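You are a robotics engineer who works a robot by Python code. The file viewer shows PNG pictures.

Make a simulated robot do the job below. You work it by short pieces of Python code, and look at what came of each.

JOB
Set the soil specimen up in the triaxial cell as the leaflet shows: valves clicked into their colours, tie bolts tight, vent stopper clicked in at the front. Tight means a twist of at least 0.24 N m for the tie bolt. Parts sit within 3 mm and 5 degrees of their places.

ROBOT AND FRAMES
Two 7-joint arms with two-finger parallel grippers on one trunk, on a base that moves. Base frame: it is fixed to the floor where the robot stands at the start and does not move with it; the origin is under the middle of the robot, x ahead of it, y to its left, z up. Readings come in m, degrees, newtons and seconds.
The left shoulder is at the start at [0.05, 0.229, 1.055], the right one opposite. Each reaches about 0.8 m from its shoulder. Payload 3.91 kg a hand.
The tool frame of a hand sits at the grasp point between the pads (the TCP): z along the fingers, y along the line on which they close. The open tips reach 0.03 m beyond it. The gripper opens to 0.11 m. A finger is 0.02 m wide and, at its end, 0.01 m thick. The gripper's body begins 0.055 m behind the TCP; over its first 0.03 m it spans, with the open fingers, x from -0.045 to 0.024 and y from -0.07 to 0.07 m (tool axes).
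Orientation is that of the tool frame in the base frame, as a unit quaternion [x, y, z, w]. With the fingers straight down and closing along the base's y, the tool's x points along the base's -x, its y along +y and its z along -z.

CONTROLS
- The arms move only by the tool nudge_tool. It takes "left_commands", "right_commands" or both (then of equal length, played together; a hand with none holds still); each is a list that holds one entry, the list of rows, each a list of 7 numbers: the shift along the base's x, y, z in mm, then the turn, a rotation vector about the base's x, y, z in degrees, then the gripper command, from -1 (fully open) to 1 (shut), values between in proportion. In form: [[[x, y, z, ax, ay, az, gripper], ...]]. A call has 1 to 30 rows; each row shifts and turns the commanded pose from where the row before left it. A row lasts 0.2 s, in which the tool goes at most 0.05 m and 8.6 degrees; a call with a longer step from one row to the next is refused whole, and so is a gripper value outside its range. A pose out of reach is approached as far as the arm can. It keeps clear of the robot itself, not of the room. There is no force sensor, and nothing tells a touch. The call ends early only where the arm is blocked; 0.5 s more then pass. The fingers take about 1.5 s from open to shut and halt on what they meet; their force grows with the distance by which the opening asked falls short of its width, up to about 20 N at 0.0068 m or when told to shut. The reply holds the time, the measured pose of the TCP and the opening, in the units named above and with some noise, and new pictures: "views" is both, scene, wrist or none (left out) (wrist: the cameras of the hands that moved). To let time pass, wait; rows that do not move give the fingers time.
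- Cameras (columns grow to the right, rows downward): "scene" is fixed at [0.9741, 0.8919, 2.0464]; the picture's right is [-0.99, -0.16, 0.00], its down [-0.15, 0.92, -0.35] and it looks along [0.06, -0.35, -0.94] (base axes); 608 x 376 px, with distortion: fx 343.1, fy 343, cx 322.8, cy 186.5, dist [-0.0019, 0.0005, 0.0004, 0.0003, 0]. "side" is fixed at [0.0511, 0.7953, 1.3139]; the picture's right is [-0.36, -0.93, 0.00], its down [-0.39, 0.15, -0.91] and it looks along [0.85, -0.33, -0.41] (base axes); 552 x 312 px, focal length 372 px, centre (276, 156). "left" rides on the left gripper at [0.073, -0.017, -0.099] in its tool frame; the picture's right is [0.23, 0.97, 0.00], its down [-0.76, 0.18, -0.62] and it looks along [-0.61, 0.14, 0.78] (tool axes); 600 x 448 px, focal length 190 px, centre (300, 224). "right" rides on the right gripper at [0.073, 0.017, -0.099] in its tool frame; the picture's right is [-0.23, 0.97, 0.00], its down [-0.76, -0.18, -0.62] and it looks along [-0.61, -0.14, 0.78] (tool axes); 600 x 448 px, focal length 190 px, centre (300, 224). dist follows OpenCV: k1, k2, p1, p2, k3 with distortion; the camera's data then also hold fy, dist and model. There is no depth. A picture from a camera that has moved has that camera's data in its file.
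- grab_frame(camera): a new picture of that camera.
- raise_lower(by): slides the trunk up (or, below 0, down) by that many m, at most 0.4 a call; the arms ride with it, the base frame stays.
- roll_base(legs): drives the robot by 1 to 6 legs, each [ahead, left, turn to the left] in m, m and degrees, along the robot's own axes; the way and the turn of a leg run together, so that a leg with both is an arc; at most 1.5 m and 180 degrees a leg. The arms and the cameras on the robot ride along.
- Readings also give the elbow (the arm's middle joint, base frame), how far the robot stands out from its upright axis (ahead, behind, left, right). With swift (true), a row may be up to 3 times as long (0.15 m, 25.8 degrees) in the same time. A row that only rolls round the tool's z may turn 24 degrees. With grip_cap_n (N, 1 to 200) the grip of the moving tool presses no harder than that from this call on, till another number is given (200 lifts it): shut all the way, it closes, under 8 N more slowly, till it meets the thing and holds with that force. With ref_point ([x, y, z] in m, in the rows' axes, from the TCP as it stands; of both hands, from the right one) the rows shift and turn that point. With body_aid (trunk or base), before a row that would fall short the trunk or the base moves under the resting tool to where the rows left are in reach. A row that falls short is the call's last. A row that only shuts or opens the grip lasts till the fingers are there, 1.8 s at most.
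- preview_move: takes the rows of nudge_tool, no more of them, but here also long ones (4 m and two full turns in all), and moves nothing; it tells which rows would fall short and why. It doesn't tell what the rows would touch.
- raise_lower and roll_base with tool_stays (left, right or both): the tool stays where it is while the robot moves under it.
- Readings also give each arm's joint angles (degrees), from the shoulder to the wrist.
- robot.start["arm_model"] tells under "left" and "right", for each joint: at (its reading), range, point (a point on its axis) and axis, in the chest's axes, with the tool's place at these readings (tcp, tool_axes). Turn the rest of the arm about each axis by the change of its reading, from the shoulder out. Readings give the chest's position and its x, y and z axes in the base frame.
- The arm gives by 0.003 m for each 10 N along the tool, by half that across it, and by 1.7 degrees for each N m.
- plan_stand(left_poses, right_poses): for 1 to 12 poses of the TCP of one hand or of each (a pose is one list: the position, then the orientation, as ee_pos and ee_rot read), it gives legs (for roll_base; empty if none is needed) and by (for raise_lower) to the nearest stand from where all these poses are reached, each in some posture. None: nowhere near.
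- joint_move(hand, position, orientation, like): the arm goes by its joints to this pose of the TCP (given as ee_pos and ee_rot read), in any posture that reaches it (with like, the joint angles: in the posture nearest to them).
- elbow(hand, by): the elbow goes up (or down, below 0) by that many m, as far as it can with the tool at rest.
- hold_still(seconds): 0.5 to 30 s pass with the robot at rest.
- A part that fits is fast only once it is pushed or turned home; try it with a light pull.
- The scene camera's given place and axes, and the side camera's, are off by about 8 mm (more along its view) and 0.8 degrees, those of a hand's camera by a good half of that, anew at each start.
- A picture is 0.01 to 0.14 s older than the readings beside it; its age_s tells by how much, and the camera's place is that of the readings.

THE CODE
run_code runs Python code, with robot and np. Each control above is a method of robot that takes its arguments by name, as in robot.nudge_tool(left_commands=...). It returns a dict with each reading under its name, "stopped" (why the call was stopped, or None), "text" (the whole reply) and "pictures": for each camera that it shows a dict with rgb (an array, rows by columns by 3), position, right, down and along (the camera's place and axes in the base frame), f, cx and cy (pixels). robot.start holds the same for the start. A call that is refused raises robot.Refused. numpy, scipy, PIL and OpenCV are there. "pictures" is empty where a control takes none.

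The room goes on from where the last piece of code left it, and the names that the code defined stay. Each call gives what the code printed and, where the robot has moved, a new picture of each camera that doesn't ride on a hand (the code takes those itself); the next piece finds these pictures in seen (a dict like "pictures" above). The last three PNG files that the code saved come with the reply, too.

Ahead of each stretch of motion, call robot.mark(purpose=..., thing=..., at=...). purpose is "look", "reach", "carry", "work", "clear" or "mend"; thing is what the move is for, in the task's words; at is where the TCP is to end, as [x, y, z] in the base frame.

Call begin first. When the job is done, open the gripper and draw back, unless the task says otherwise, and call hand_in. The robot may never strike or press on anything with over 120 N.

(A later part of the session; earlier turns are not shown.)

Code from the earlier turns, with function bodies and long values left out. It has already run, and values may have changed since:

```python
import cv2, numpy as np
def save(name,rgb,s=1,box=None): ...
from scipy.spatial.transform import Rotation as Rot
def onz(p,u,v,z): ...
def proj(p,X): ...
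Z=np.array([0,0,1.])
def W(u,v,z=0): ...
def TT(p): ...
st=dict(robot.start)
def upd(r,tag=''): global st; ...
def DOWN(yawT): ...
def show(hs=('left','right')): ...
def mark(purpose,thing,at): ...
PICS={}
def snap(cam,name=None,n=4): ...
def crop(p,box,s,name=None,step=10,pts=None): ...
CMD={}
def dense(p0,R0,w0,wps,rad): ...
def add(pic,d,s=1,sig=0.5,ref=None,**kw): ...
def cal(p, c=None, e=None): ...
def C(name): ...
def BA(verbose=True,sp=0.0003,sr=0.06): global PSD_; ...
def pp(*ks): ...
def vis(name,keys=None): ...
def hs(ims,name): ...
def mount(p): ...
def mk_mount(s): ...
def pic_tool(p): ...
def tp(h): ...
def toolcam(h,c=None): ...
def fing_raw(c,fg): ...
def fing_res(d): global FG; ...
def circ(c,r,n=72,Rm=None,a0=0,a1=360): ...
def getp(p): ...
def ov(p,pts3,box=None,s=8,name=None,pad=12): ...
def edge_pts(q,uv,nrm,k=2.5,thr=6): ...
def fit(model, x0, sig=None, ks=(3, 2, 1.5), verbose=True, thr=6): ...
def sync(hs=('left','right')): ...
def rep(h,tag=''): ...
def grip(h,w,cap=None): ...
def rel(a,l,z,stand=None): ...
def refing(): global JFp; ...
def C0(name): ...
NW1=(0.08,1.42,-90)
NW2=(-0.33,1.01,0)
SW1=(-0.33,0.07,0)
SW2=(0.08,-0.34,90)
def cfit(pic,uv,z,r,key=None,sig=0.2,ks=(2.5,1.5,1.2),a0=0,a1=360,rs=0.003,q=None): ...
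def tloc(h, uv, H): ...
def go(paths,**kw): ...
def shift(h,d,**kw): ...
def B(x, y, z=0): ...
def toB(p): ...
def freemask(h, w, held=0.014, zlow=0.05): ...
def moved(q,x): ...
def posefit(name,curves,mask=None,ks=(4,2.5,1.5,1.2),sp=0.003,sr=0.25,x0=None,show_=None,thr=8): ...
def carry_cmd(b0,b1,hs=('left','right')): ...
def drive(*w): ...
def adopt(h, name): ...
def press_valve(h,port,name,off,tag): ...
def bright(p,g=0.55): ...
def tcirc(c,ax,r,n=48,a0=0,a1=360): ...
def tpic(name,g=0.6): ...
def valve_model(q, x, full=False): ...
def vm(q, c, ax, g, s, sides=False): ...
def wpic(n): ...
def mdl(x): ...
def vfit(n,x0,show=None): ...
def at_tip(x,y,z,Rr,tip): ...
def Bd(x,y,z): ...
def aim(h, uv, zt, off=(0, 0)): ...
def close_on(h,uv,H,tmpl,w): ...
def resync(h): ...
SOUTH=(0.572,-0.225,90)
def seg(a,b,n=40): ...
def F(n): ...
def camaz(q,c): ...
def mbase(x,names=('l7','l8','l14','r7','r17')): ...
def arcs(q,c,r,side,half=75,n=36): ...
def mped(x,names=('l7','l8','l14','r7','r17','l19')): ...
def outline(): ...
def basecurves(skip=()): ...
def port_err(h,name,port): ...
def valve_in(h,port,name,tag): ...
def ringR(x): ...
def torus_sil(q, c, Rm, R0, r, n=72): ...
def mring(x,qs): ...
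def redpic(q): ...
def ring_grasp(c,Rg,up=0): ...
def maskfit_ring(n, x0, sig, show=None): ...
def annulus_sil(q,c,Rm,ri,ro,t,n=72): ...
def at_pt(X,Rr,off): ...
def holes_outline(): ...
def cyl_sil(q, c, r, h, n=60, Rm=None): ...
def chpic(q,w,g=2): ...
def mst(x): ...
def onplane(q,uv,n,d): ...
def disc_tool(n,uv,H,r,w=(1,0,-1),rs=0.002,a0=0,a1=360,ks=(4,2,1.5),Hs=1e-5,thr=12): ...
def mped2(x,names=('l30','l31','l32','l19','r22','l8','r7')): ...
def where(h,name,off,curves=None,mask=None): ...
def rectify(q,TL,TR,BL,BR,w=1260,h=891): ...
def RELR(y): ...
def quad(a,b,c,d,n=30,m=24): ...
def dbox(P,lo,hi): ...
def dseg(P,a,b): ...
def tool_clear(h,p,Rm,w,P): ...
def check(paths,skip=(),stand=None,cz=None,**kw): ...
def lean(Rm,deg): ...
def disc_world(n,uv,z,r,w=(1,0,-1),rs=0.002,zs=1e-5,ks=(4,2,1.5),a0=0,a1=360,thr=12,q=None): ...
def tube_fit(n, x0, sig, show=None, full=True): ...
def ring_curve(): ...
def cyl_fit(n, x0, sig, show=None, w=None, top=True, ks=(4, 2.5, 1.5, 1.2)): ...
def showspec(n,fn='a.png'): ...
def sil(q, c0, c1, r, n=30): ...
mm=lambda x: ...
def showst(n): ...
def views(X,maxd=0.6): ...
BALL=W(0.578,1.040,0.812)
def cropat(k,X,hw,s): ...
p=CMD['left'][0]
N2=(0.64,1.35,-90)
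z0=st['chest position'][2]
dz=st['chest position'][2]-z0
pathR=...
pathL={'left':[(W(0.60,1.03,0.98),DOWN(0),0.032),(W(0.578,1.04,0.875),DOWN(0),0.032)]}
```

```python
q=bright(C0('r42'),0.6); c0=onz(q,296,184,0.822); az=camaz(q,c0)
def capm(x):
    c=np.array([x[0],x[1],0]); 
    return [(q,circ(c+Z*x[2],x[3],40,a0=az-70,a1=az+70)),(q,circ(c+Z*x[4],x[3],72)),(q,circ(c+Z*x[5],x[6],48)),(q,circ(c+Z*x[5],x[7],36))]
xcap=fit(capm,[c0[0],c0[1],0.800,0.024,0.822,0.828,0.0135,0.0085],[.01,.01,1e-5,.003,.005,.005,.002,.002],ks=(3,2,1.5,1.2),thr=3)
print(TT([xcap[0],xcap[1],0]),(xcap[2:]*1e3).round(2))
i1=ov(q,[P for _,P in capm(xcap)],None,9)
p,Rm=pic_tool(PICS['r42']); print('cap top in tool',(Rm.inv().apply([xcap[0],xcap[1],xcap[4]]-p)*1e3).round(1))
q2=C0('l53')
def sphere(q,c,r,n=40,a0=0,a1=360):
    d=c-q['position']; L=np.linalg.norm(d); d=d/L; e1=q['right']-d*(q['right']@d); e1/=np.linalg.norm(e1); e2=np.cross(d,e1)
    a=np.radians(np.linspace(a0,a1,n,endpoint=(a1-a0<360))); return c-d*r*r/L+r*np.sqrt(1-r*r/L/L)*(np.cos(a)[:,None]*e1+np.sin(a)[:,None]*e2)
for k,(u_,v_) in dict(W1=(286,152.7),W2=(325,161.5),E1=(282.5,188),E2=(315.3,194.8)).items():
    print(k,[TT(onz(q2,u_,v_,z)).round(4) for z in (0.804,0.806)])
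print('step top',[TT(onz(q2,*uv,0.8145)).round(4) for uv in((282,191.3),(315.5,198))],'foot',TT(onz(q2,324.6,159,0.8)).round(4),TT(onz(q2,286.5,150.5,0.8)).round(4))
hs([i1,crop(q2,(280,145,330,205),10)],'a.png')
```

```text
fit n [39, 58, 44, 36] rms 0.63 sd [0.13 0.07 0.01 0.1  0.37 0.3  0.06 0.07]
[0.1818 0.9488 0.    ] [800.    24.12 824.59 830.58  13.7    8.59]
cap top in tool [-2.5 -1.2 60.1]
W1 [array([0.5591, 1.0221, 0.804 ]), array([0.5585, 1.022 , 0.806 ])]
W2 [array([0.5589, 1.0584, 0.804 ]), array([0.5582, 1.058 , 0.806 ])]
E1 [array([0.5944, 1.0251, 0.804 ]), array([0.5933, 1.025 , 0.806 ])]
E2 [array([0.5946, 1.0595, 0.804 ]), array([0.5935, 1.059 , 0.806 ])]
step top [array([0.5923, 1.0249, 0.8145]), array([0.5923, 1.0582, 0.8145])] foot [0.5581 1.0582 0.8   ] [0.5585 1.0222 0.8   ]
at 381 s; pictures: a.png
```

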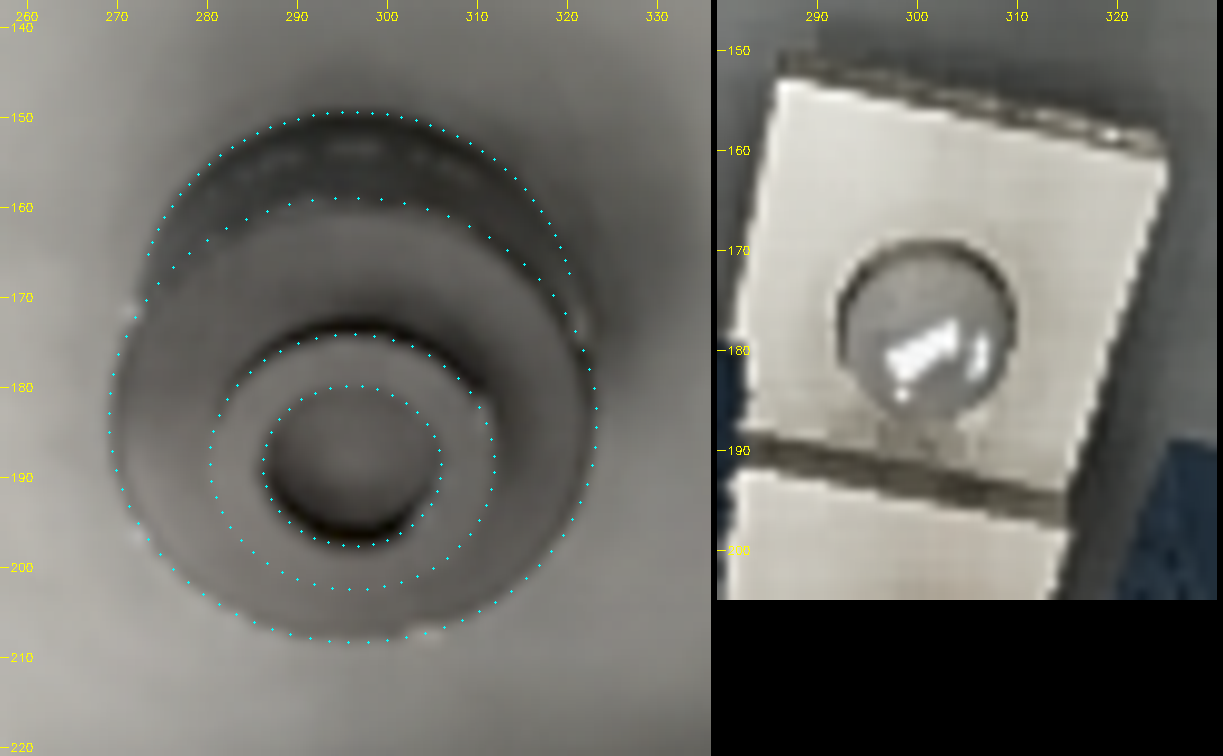

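```python
cb=onz(q2,300.7,179,0.809)
xb=fit(lambda x:[(q2,sphere(q2,x[:3],x[3],30,0,180)),(q2,sphere(q2,x[:3],x[3],30,180,360))],[*cb,0.008],[.005,.005,1e-5,.001],ks=(1.5,1.2,1.0),thr=4); print(TT(xb[:3]),xb[3])
p,Rm=pic_tool(PICS['l53']); ob=Rm.inv().apply(xb[:3]-p); print('ball in tool',(ob*1e3).round(2),TT(p),TT(CMD['left'][0]))
# aim by the measured offsets in the tool, from the commanded pose
pr,Rr_=pic_tool(PICS['r42']); dR=np.array([xcap[0],xcap[1],0.835])-pr
dL=np.array([xb[0],xb[1],0.848])-p
print(dR*1e3,dL*1e3)
cR=CMD['right'][0]; cL=CMD['left'][0]
go({'right':[(cR+dR*[1,1,0.3],),(cR+dR,)],'left':[(cL+dL*[1,1,0.5],None,0.028),(cL+dL,None,0.028)]},v=0.015)
snap('right','r43',5); snap('left','l54',5)
hs([crop(bright(PICS['r43'],0.6),(230,150,360,280),5),crop(PICS['l54'],(260,160,350,250),7)],'a.png')
```

```text
fit n [24, 30] rms 0.45 sd [0.08 0.07 0.01 0.05]
[0.5775 1.04   0.809 ] 0.008491304527257186
ball in tool [-2.2   0.14 64.73] [0.5754 1.0392 0.8737] [0.578 1.04  0.875]
[ -2.2263   1.48   -49.735 ] [  2.1573   0.5013 -25.726 ]
5 rows right at [0.182  0.948  0.8361] yaw -179.6 err mm(u,v,z) -0.1 -0.1 0.9 deg [-0.02  0.04  0.37] w 0.0699 q [65.9, 71.8, -105.3, 87.0, -97.0, 51.7, -73.6]
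5 rows left at [0.5782 1.0402 0.8493] yaw -0.2 err mm(u,v,z) -1.8 -0.6 0.1 deg [ 0.53  0.1  -0.23] w 0.029 q [72.6, -2.6, -117.5, 96.5, -111.5, 66.6, 19.4]
at 382 s; pictures: scene, side, a.png
```

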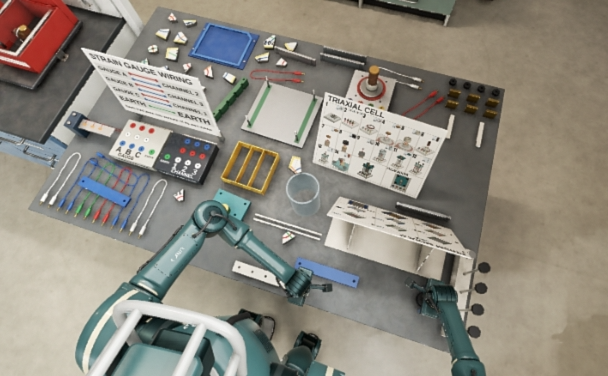

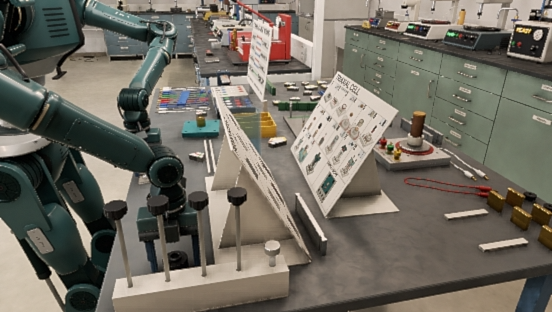

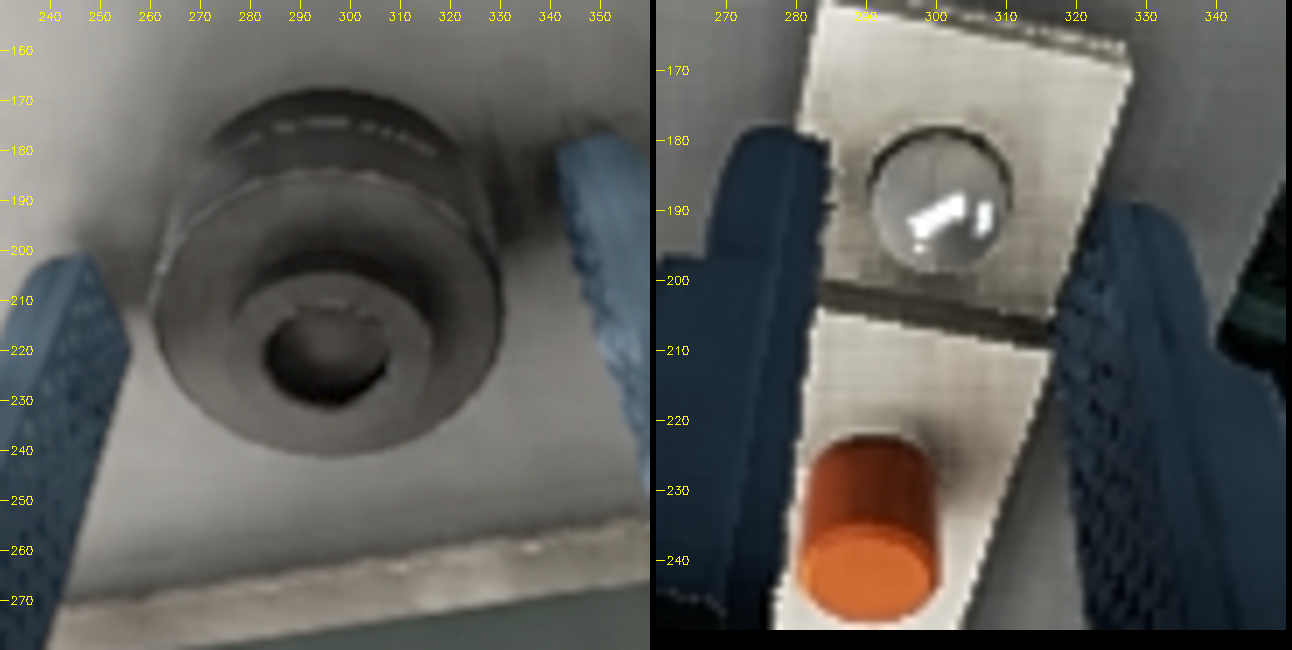

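```python
def cap_tool(n,x0=None,show=None,sig=None,boss=True):
    h=PICS[n]['cam']; q=toolcam(h); q['rgb']=PICS[n]['rgb']; q=bright(q,0.6); s=-13 if h=='left' else 13
    def mm(x):
        c=np.array(x[:3]); ax=Rot.from_rotvec([0,x[3],0]).apply([0,0,1.])
        return [(q,P) for P in [tcirc(c+ax*x[5],ax,x[4],36,s-60,s+60),tcirc(c,ax,x[4],36,s-60,s+60),tcirc(c,ax,x[4],36,s+120,s+240),tcirc(c-ax*0.006,ax,0.0137,20,s-60,s+60),tcirc(c-ax*0.006,ax,0.0086,30,s+90,s+270)]]
    x=fit(mm,x0 if x0 is not None else [0,0,0.011,0,0.0241,0.0246],sig if sig is not None else [.004,.004,.004,.0001,.0002,.0006],ks=(3,2,1.5,1.2),thr=3)
    print(n,'cap top',(x[:3]*1e3).round(2),'lean %.2f r %.2f h %.2f'%(np.degrees(x[3]),x[4]*1e3,x[5]*1e3))
    if show: return x,ov(q,[P for _,P in mm(x)],None,8,pad=15)
    return x
xct,i1=cap_tool('r43',show=True)
def ball_tool(n,uv,H,r=0.008,Hs=1e-5,rs=0.001):
    h=PICS[n]['cam']; q=toolcam(h); q['rgb']=PICS[n]['rgb']; c=onz(q,*uv,H)
    x=fit(lambda x:[(q,sphere(q,x[:3],x[3],30,10,170))],[*c,r],[.005,.005,Hs,rs],ks=(1.5,1.2,1.0),thr=4,verbose=False); print(n,'ball',(x*1e3).round(2))
    return x,ov(q,[sphere(q,x[:3],x[3],30)],None,12,pad=18)
xbt,i2=ball_tool('l54',(300.6,189.3),0.0395,rs=1e-5)
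hole=disc_tool('l54',(300.7,187.5),0.043,0.0086,w=None,a0=-13-80,a1=-13+80,ks=(1.5,1.2,1),thr=5,rs=0.0005)
q=toolcam('left')
for H in (0.041,0.043,0.045): print(H,[(onz(q,*uv,H)*1e3).round(1) for uv in((283.3,159.5),(328.2,169.6))])
hs([i1,i2],'a.png')
```

```text
fit n [34, 25, 36, 20, 30] rms 0.77 sd [0.33 0.11 0.47 0.1  0.11 0.23]
r43 cap top [-1.3  -0.5  12.75] lean 0.00 r 24.46 h 25.16
l54 ball [-0.64 -0.88 39.5   8.  ]
l54 disc [-0.93 -0.62 43.    8.96]
0.041 [array([ 20.4, -19.2,  41. ]), array([20.6, 16.5, 41. ])]
0.043 [array([ 19.6, -19.2,  43. ]), array([19.8, 17. , 43. ])]
0.045 [array([ 18.8, -19.2,  45. ]), array([19.1, 17.5, 45. ])]
at 382 s; pictures: a.png
```

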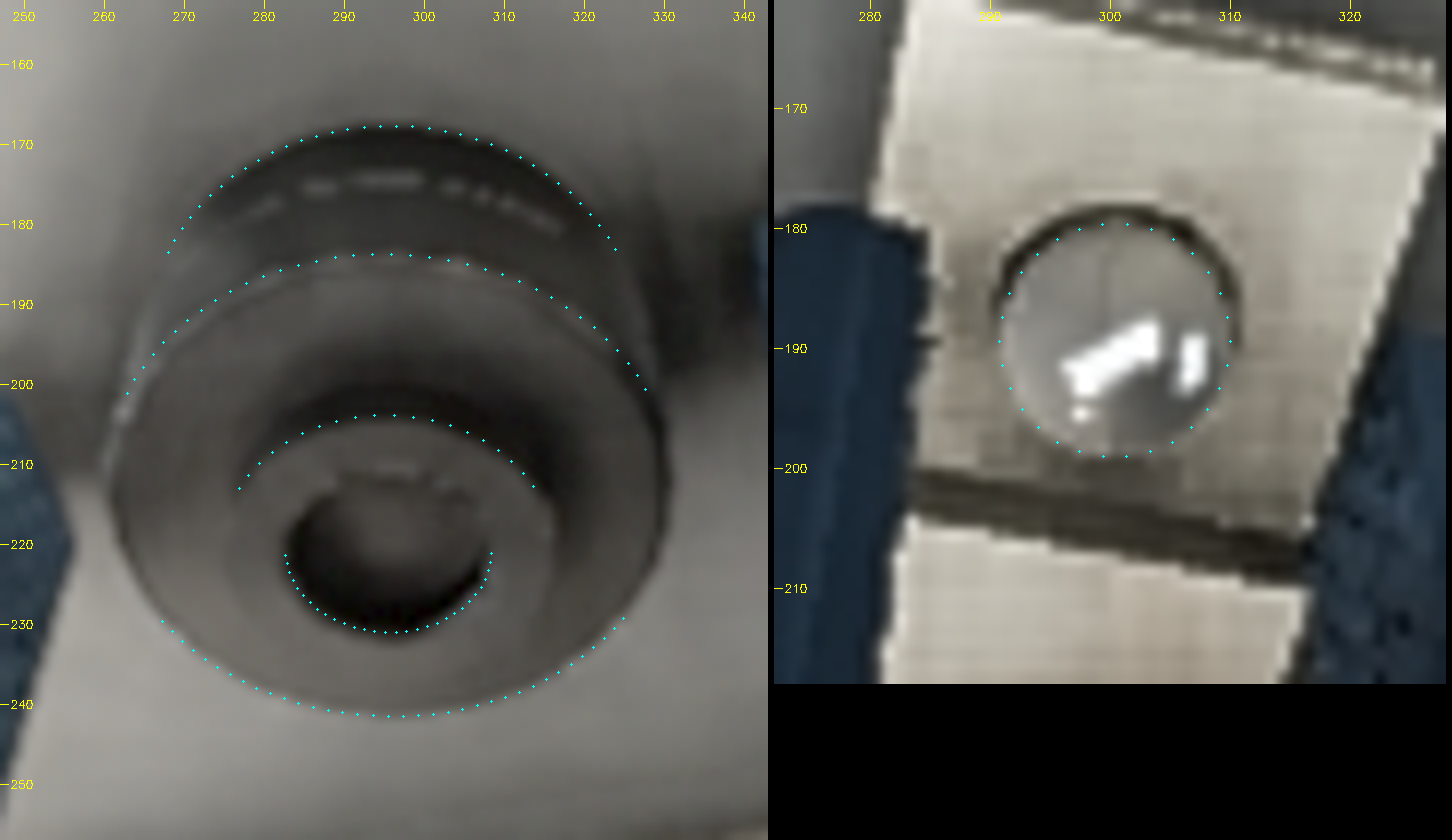

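```python
grip('right',0.0,cap=12)
mark('reach','steel ball',W(0.578,1.040,0.837))
Rl=CMD['left'][1]
shift('left',Rl.apply([-0.0007,-0.0008,0])-Z*0.0125,v=0.006)
snap('right','r44',5); snap('left','l55',5); print(st['chest axes'][2])
xct,i1=cap_tool('r44',show=True,sig=[.004,.004,.004,.0001,.0001,.0003])
xbt,i2=ball_tool('l55',proj(toolcam('left'),[0,0,0.0275]),0.0275,rs=1e-5)
hs([i1,crop(PICS['l55'],(265,160,340,230),10)],'a.png')
```

```text
grip right at [0.1819 0.9481 0.836 ] yaw -179.6 err mm(u,v,z) -0.2 -0.0 0.7 deg [-0.03  0.05  0.36] w 0.048 q [65.9, 71.9, -105.3, 87.0, -97.0, 51.7, -73.6]
4 rows left at [0.5783 1.0401 0.8378] yaw -0.1 err mm(u,v,z) -2.4 0.1 1.0 deg [ 0.49  0.21 -0.1 ] w 0.0288 q [71.4, -2.9, -118.3, 95.0, -112.4, 65.8, 19.1]
[0.0002, 0.0003, 1.0]
fit n [33, 26, 36, 20, 30] rms 0.77 sd [0.25 0.08 0.34 0.1  0.08 0.19]
r44 cap top [-0.53 -0.2  11.71] lean 0.00 r 24.23 h 24.90
l55 ball [ 0.45 -1.69 27.5   8.  ]
at 384 s; pictures: scene, side, a.png
```

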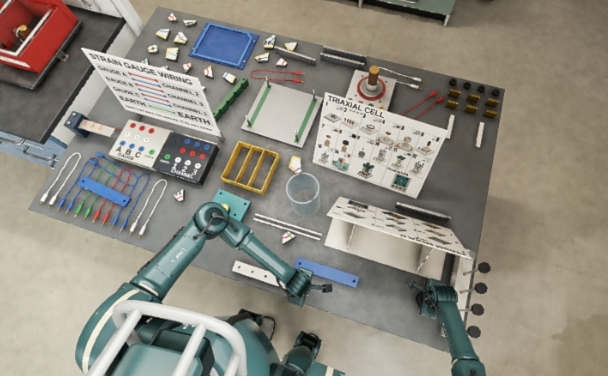

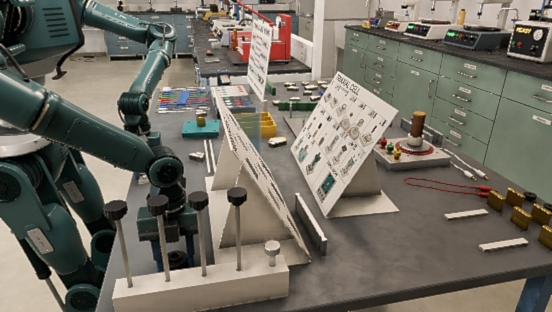

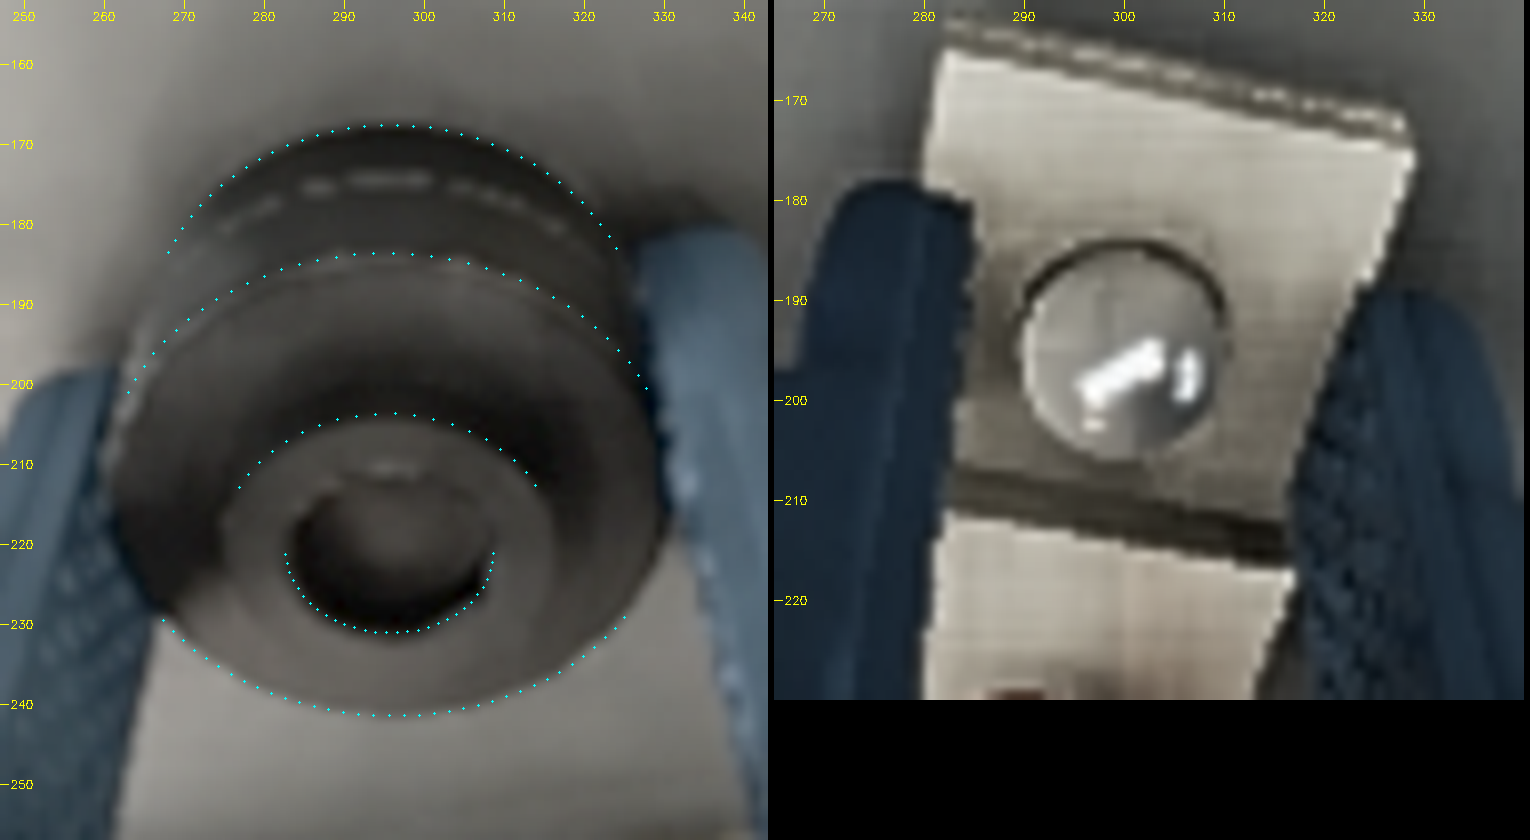

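```python
q=toolcam('left')
for H in (0.029,0.031,0.033): print(H,[(onz(q,*uv,H)*1e3).round(1) for uv in((282,165),(329,174.7))])
shift('left',Rl.apply([0.0002,-0.0015,0]),v=0.004)
snap('left','l56',5)
xbt,i2=ball_tool('l56',proj(toolcam('left'),[0,0,0.0275]),0.0275,rs=1e-5)
hs([i2,crop(PICS['l56'],(265,160,340,230),10)],'a.png')
```

```text
0.029 [array([ 20.8, -19.4,  29. ]), array([21.6, 15.3, 29. ])]
0.031 [array([ 20. , -19.4,  31. ]), array([20.8, 15.9, 31. ])]
0.033 [array([ 19.2, -19.4,  33. ]), array([19.9, 16.4, 33. ])]
2 rows left at [0.5783 1.0398 0.8378] yaw -0.1 err mm(u,v,z) -2.3 1.3 1.0 deg [ 0.51  0.19 -0.14] w 0.028 q [71.4, -2.9, -118.3, 94.9, -112.3, 65.8, 18.9]
l56 ball [ 0.4  -1.34 27.5   8.  ]
at 385 s; pictures: scene, side, a.png
```

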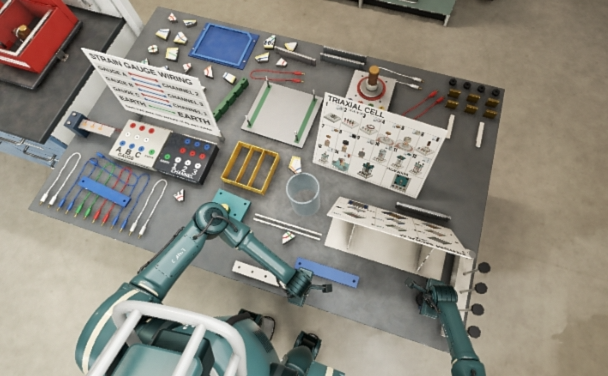

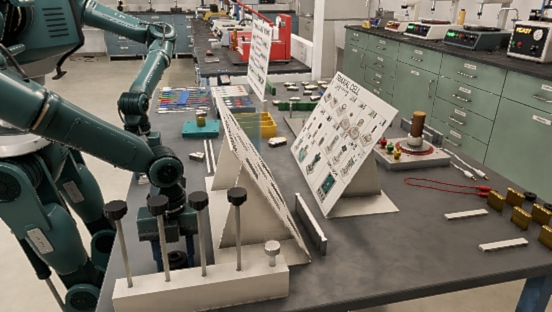

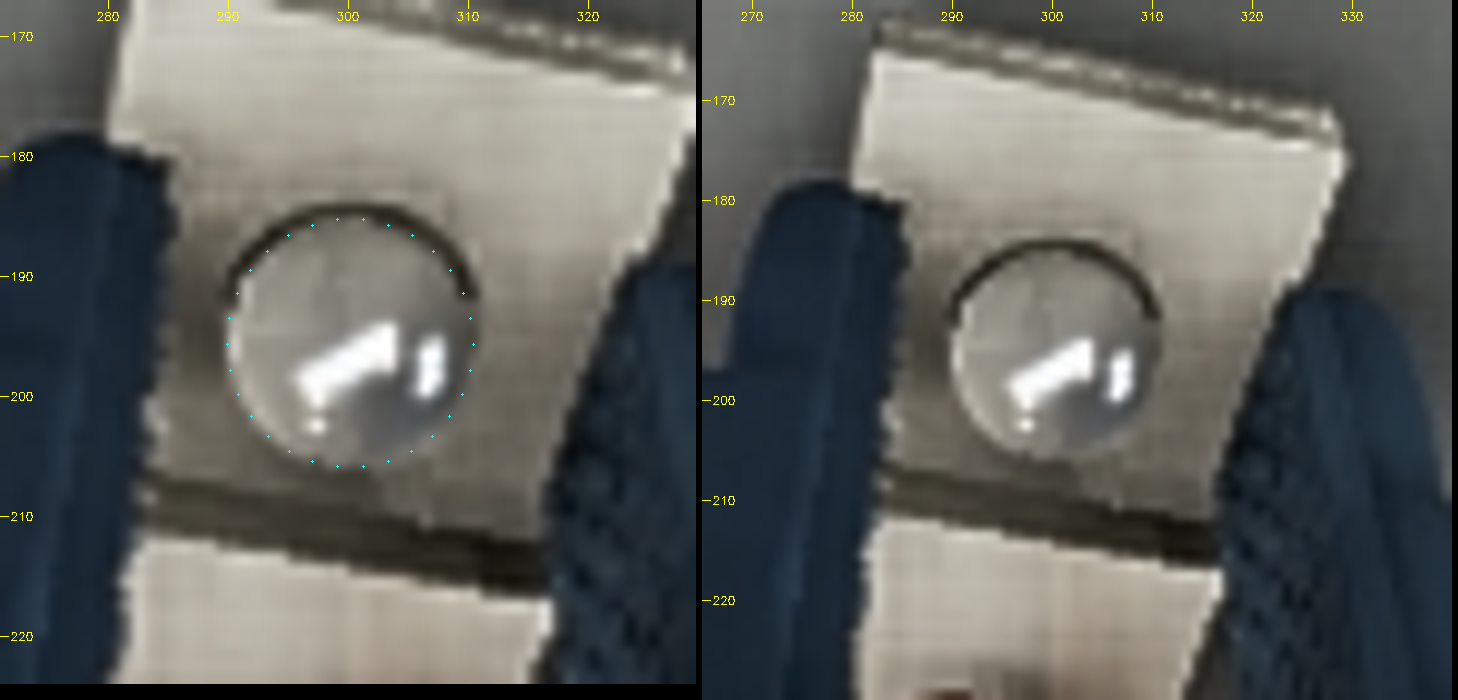

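```python
names=['l53','l54','l56']; qs=[]
for n in names:
    q=toolcam('left'); q['rgb']=PICS[n]['rgb']; qs.append(q)
Hs0=[0.0677,0.0433,0.0315]; xy0=[(-0.003,0.0001),(-0.0009,-0.0007),(0.0002,-0.0013)]
def bm(x):
    out=[]; rh,rb,dz,hw,xe=x[:5]
    for i,q in enumerate(qs):
        c=x[5+3*i:8+3*i]; yaw=x[14]; ex=np.array([np.cos(yaw),np.sin(yaw),0]); ey=np.array([-np.sin(yaw),np.cos(yaw),0])
        out+=[(q,tcirc(c,[0,0,1],rh,30,-13-75,-13+75)),(q,sphere(q,c-[0,0,dz],rb,24,50,175)),
              (q,seg(c+ex*xe-ey*0.016,c+ex*xe+ey*0.016,24)),(q,seg(c+ey*hw+ex*0.018,c+ey*hw+ex*0.011,10)),(q,seg(c-ey*hw+ex*0.018,c-ey*hw+ex*0.013,8))]
    return out
x0=[0.0088,0.008,0.004,0.018,0.020]+[v for (a,b),H in zip(xy0,Hs0) for v in (a,b,H)]+[0]
x=fit(bm,x0,[.001,.0005,.003,.001,.002]+[.003,.003,.001]*3+[.02],ks=(1.2,1.0,1.0),thr=4); print((x*1e3).round(2))
M=bm(x); hs([ov(qs[i],[P for q,P in M if q is qs[i]],None,9,pad=8) for i in range(3)],'a.png')
```

```text
fit n [30, 17, 24, 10, 8, 28, 24, 24, 10, 8, 25, 24, 24, 10, 8] rms 0.43 sd [0.13 0.14 0.39 0.08 0.18 0.36 0.11 0.73 0.35 0.1  0.63 0.35 0.1  0.59 2.84]
[  8.75   8.05   3.06  18.06  20.21  -3.36   0.47  68.36  -0.43  -0.8   42.32  -0.24  -1.11  31.67 -10.62]
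at 385 s; pictures: a.png
```

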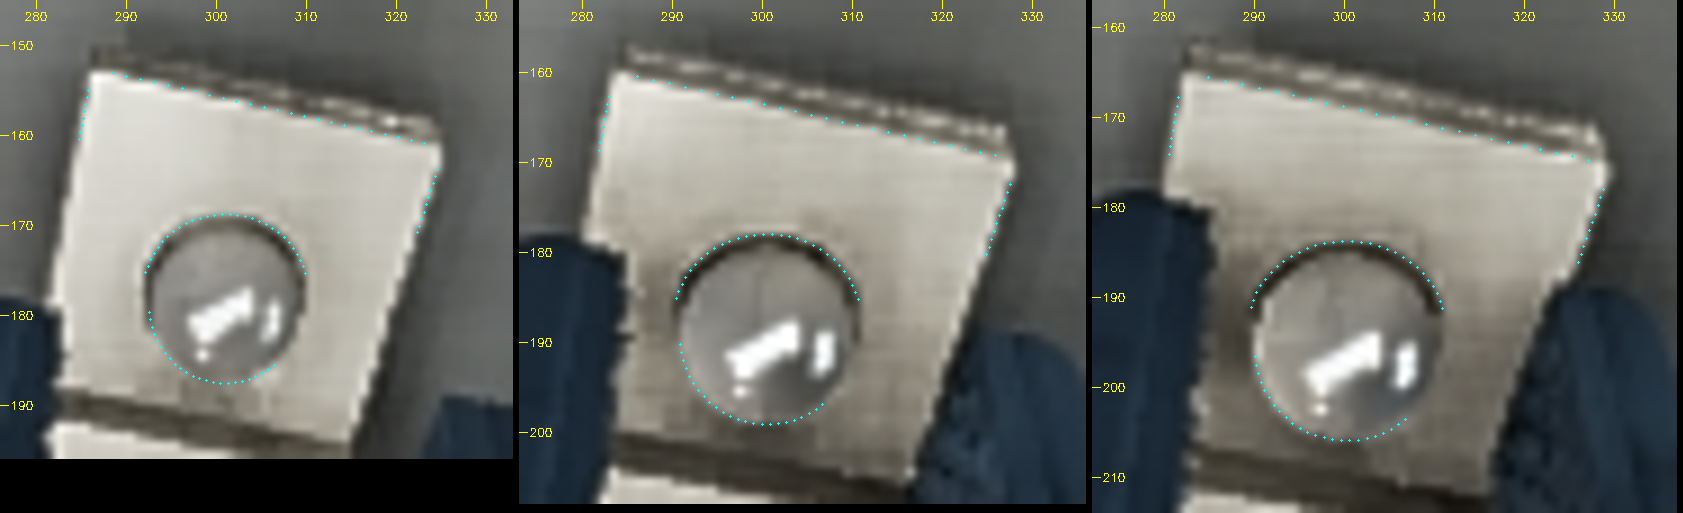

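```python
print(st['chest axes'][2])
shift('left',Rl.apply([0,-0.0003,0])-Z*0.001,v=0.004)
snap('left','l57',5); print(st['chest axes'][2])
def seatfit(n,c0):
    q=toolcam('left'); q['rgb']=PICS[n]['rgb']; rh,rb,dz,hw,xe=x[:5]; yaw=x[14]; ex=np.array([np.cos(yaw),np.sin(yaw),0]); ey=np.array([-np.sin(yaw),np.cos(yaw),0])
    mm=lambda c:[(q,tcirc(c,[0,0,1],rh,30,-13-75,-13+75)),(q,seg(c+ex*xe-ey*0.016,c+ex*xe+ey*0.016,24)),(q,seg(c+ey*hw+ex*0.018,c+ey*hw+ex*0.011,10)),(q,seg(c-ey*hw+ex*0.018,c-ey*hw+ex*0.013,8))]
    c=fit(mm,c0,[.003,.003,.003],ks=(1.5,1.0,1.0),thr=4); print(n,(c*1e3).round(2)); return c
for n in('l55','l56','l57'): seatfit(n,[0,-0.001,0.031])
hs([crop(PICS[n],(265,160,340,230),10) for n in('l56','l57')],'a.png')
```

```text
[0.0001, 0.0005, 1.0]
2 rows left at [0.5788 1.0394 0.8385] yaw -0.2 err mm(u,v,z) -1.8 1.1 2.7 deg [ 0.5   0.12 -0.16] w 0.0276 q [71.4, -2.8, -118.3, 94.8, -112.2, 65.7, 18.7]
[0.0002, 0.0008, 1.0]
fit n [25, 24, 10, 8] rms 0.29 sd [0.2  0.08 0.45]
l55 [-0.31 -1.31 31.8 ]
fit n [24, 24, 10, 8] rms 0.28 sd [0.2  0.09 0.45]
l56 [-0.41 -1.04 32.08]
fit n [26, 24, 10, 8] rms 0.30 sd [0.2  0.08 0.45]
l57 [-0.34 -0.86 31.96]
at 385 s; pictures: scene, side, a.png
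```

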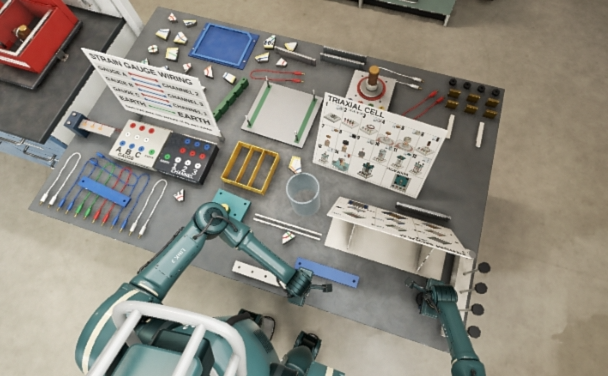

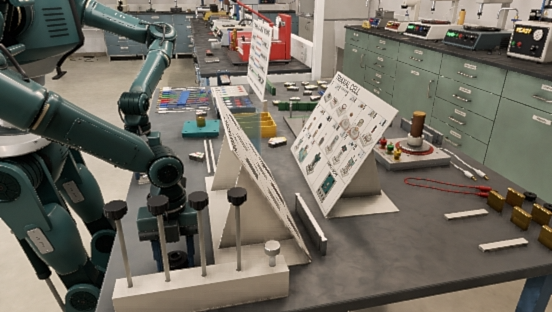

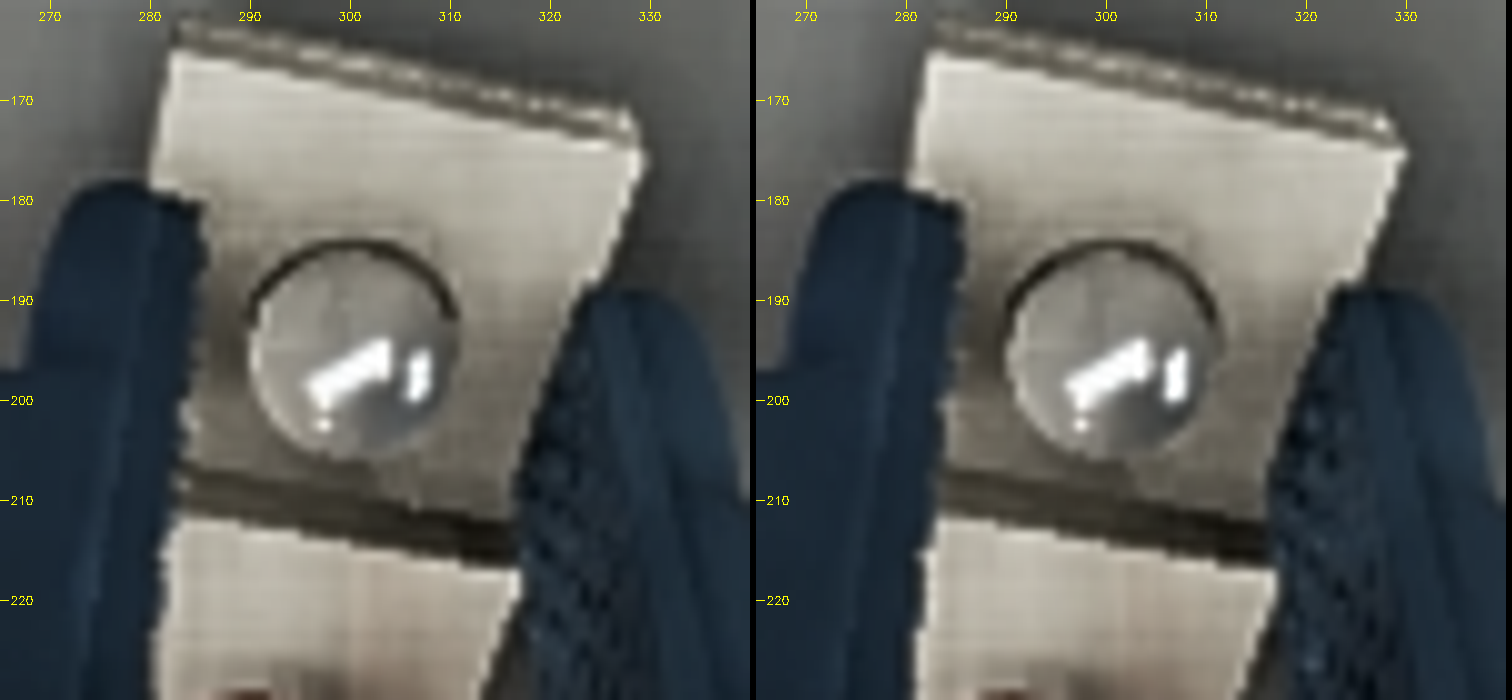

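```python
shift('left',Rl.apply([0,0.0003,0])+Z*0.0027,v=0.004)
snap('left','l58',4); print(st['chest axes'][2]); c=seatfit('l58',[0,0,0.032])
if abs(c[1])<0.0009 and c[2]<0.0329:
    grip('left',0.0,cap=9); snap('left','l59',4)
    xbt,i2=ball_tool('l59',proj(toolcam('left'),[0,0,0.0285]),0.0285,rs=1e-5)
    hs([crop(PICS[n],(265,160,340,230),10) for n in('l58','l59')],'a.png')
```

```text
3 rows left at [0.579  1.0388 0.839 ] yaw -0.1 err mm(u,v,z) -1.5 0.3 0.5 deg [ 0.6   0.16 -0.11] w 0.0279 q [71.5, -2.7, -118.2, 94.8, -112.1, 65.7, 18.6]
[0.0, 0.0003, 1.0]
fit n [28, 24, 10, 8] rms 0.29 sd [0.2  0.08 0.44]
l58 [ 0.11  0.14 31.6 ]
grip left at [0.5805 1.038  0.8384] yaw -0.0 err mm(u,v,z) -0.1 -0.5 -0.0 deg [ 0.65  0.05 -0.05] w 0.0148 q [71.5, -2.7, -118.2, 94.6, -112.0, 65.7, 18.4]
l59 ball [-0.12  0.42 28.5   8.  ]
at 387 s; pictures: scene, side, a.png
```

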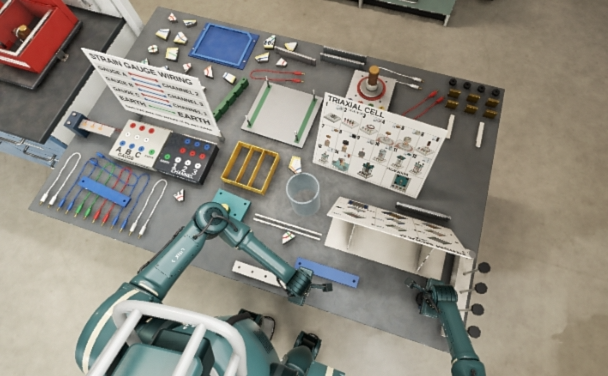

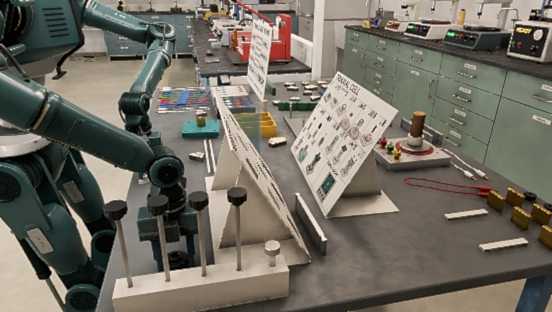

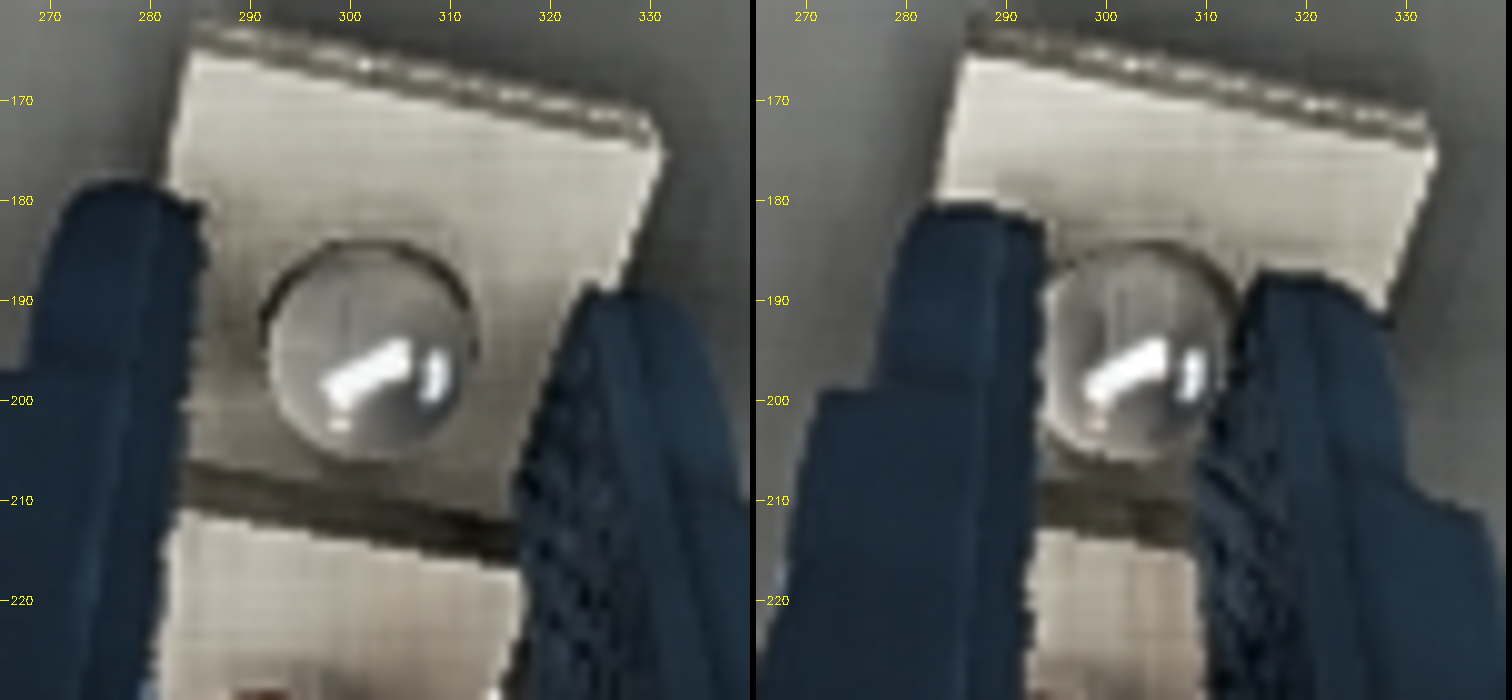

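```python
mark('carry','top cap',B(0,0,145))
go({'left':[(CMD['left'][0]+Z*0.04,)],'right':[(CMD['right'][0]+Z*0.04,)]},v=0.015)
snap('left','l60',4); snap('right','r45',4)
xbt,i2=ball_tool('l60',proj(toolcam('left'),[0,0,0.0285]),0.0285,rs=1e-5)
xct,i1=cap_tool('r45',show=True,sig=[.004,.004,.004,.0001,.0001,.0003])
hs([i1,crop(PICS['l60'],(265,160,340,230),10)],'a.png')
```

```text
5 rows left at [0.58   1.0378 0.8788] yaw -0.0 err mm(u,v,z) -0.6 -0.7 0.3 deg [ 0.79  0.07 -0.04] w 0.0148 q [75.6, -1.2, -114.8, 100.1, -108.9, 69.1, 19.6]
5 rows right at [0.1822 0.9481 0.8754] yaw -179.6 err mm(u,v,z) 0.2 -0.1 0.1 deg [0.01 0.08 0.36] w 0.048 q [69.5, 76.0, -102.9, 92.2, -97.2, 57.6, -73.4]
l60 ball [ 0.79  0.21 28.5   8.  ]
fit n [36, 29, 31, 20, 30] rms 0.85 sd [0.24 0.08 0.34 0.1  0.08 0.19]
r45 cap top [-0.89 -0.23 12.4 ] lean 0.00 r 24.35 h 24.92
at 389 s; pictures: scene, side, a.png
```

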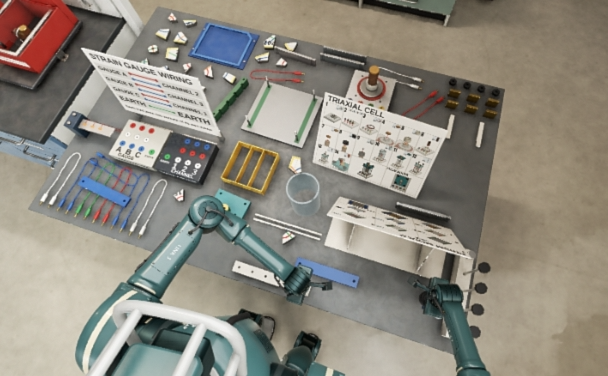

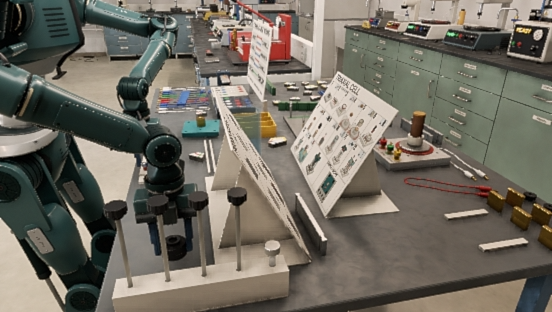

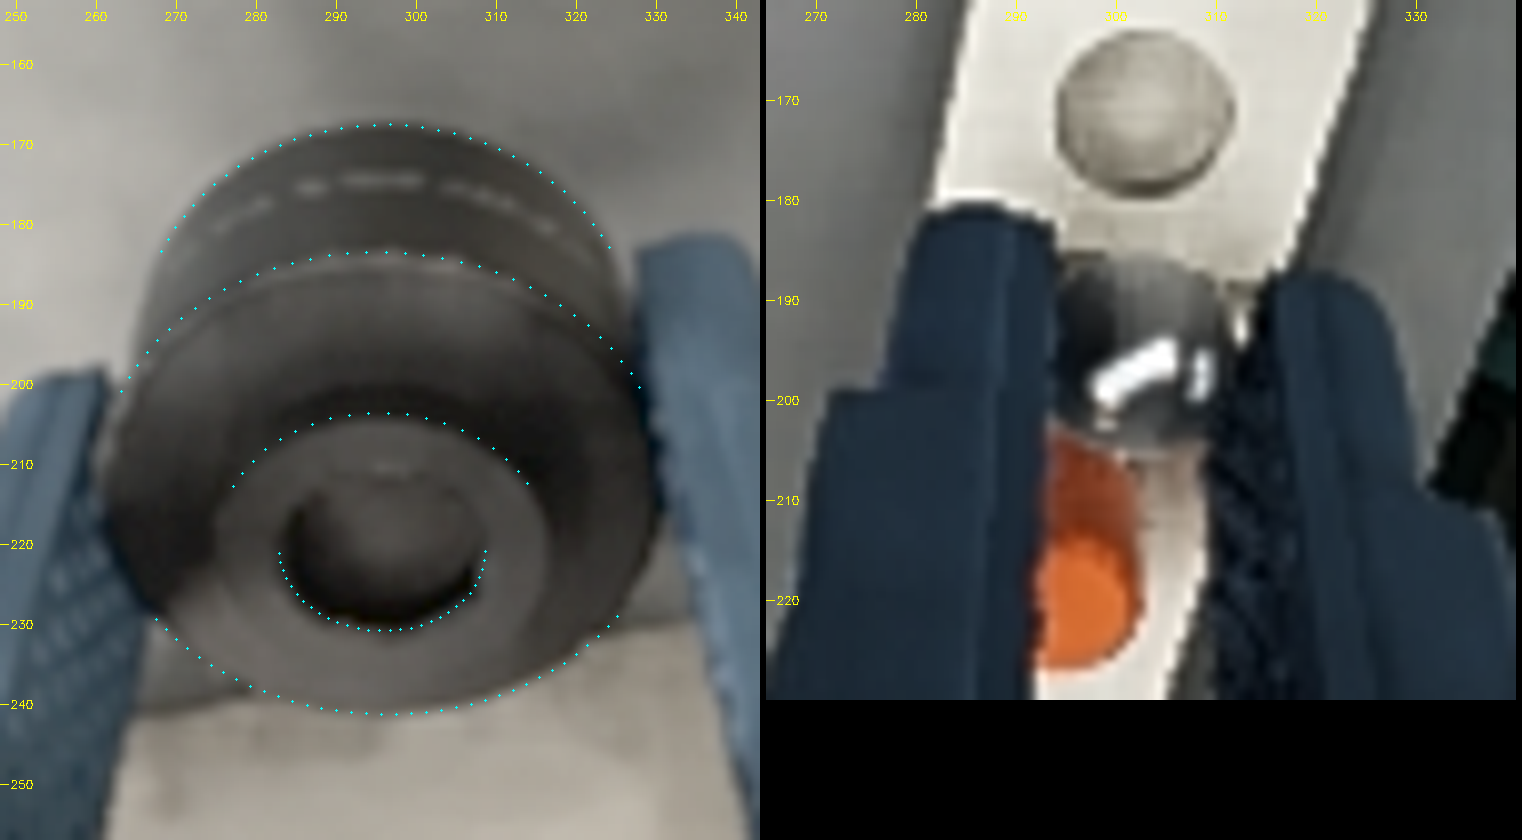

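```python
pathR={'right':[(W(0.19,0.95,0.95),DOWN(180)),(W(0.22,0.965,1.04),DOWN(180)),(rel(0.33,-0.24,1.17),RELR(-90))]}
pathL={'left':[(W(0.60,1.03,0.99),DOWN(0)),(rel(0.33,0.20,1.17),RELR(90))]}
check(pathR);check(pathL)
go({**pathR,**pathL},v=0.036,settle=0)
snap('left','l61',3); snap('scene','S7',4); snap('side','D10',4)
drive(NW1,NW2,SW1,SW2,SOUTH)
for h in CMD: resync(h)
snap('left','l62',4); snap('right','r46',4)
xct,i1=cap_tool('r46',show=True,sig=[.004,.004,.004,.0001,.0001,.0003])
hs([i1,crop(PICS['l62'],(265,160,340,230),10)],'a.png'); save('b.png',PICS['l61']['rgb'],2); save('c.png',PICS['r46']['rgb'],2)
```

```text
right ik err 0 end q [101.  65. -82. 130. -74. 101. -23.] elbow [0.148 1.136 1.297] [((np.float64(0.039), 0.5), ('knob3', 'body')), ((np.float64(0.041), 0.5), ('knob2', 'body')), ((np.float64(0.042), 0.5), ('knob4', 'body')), ((np.float64(0.043), 0.0), ('knob3', 'wrist')), ((np.float64(0.049), 0.0), ('knob3', 'fore')), ((np.float64(0.052), 1.0), ('leaf2', 'body'))]
left ik err 0 end q [109.  57. -90. 129. -72.  96. -17.] elbow [1.127 1.075 1.325] []
14 rows right at [0.4034 0.9917 1.1693] yaw 178.7 err mm(u,v,z) -1.3 -1.3 -0.7 deg [0.21 0.11 0.61] w 0.048 q [100.7, 65.5, -81.8, 129.8, -74.7, 100.9, -24.5]
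14 rows left at [0.8444 0.9777 1.1685] yaw -1.7 err mm(u,v,z) -0.1 -0.8 -1.5 deg [0.71 0.36 0.22] w 0.0148 q [107.8, 57.3, -89.8, 129.7, -72.1, 95.3, -16.5]
legs [[-0.0956, -0.5771, 1.9], [-0.0, -0.644, 90.0], [0.0, -0.94, 0.0], [0.0, -0.644, 90.0], [0.115, -0.492, 0.0]]
t=421.5 base T [ 0.5671 -0.234 ] hd 88.0 chest z 1.2689
left T [0.3805 0.0986 1.1692] yaw 177.6 zaxis(u,v) 0.4 -0.7 w 0.0148 q [107.8, 57.2, -89.8, 129.7, -72.1, 95.3, -17.0] elb [0.0954 0.0068 1.3274]
right T [0.8194 0.0832 1.1698] yaw -1.5 zaxis(u,v) 0.1 -0.2 w 0.0478 q [100.7, 65.5, -81.8, 129.8, -74.8, 100.9, -24.6] elb [ 1.0739 -0.0589  1.2996]
fit n [34, 30, 36, 16, 26] rms 0.83 sd [0.25 0.09 0.36 0.1  0.08 0.19]
r46 cap top [-0.85  0.13 12.5 ] lean 0.00 r 24.15 h 24.96
at 421 s; pictures: scene, side, a.png, b.png, c.png
```

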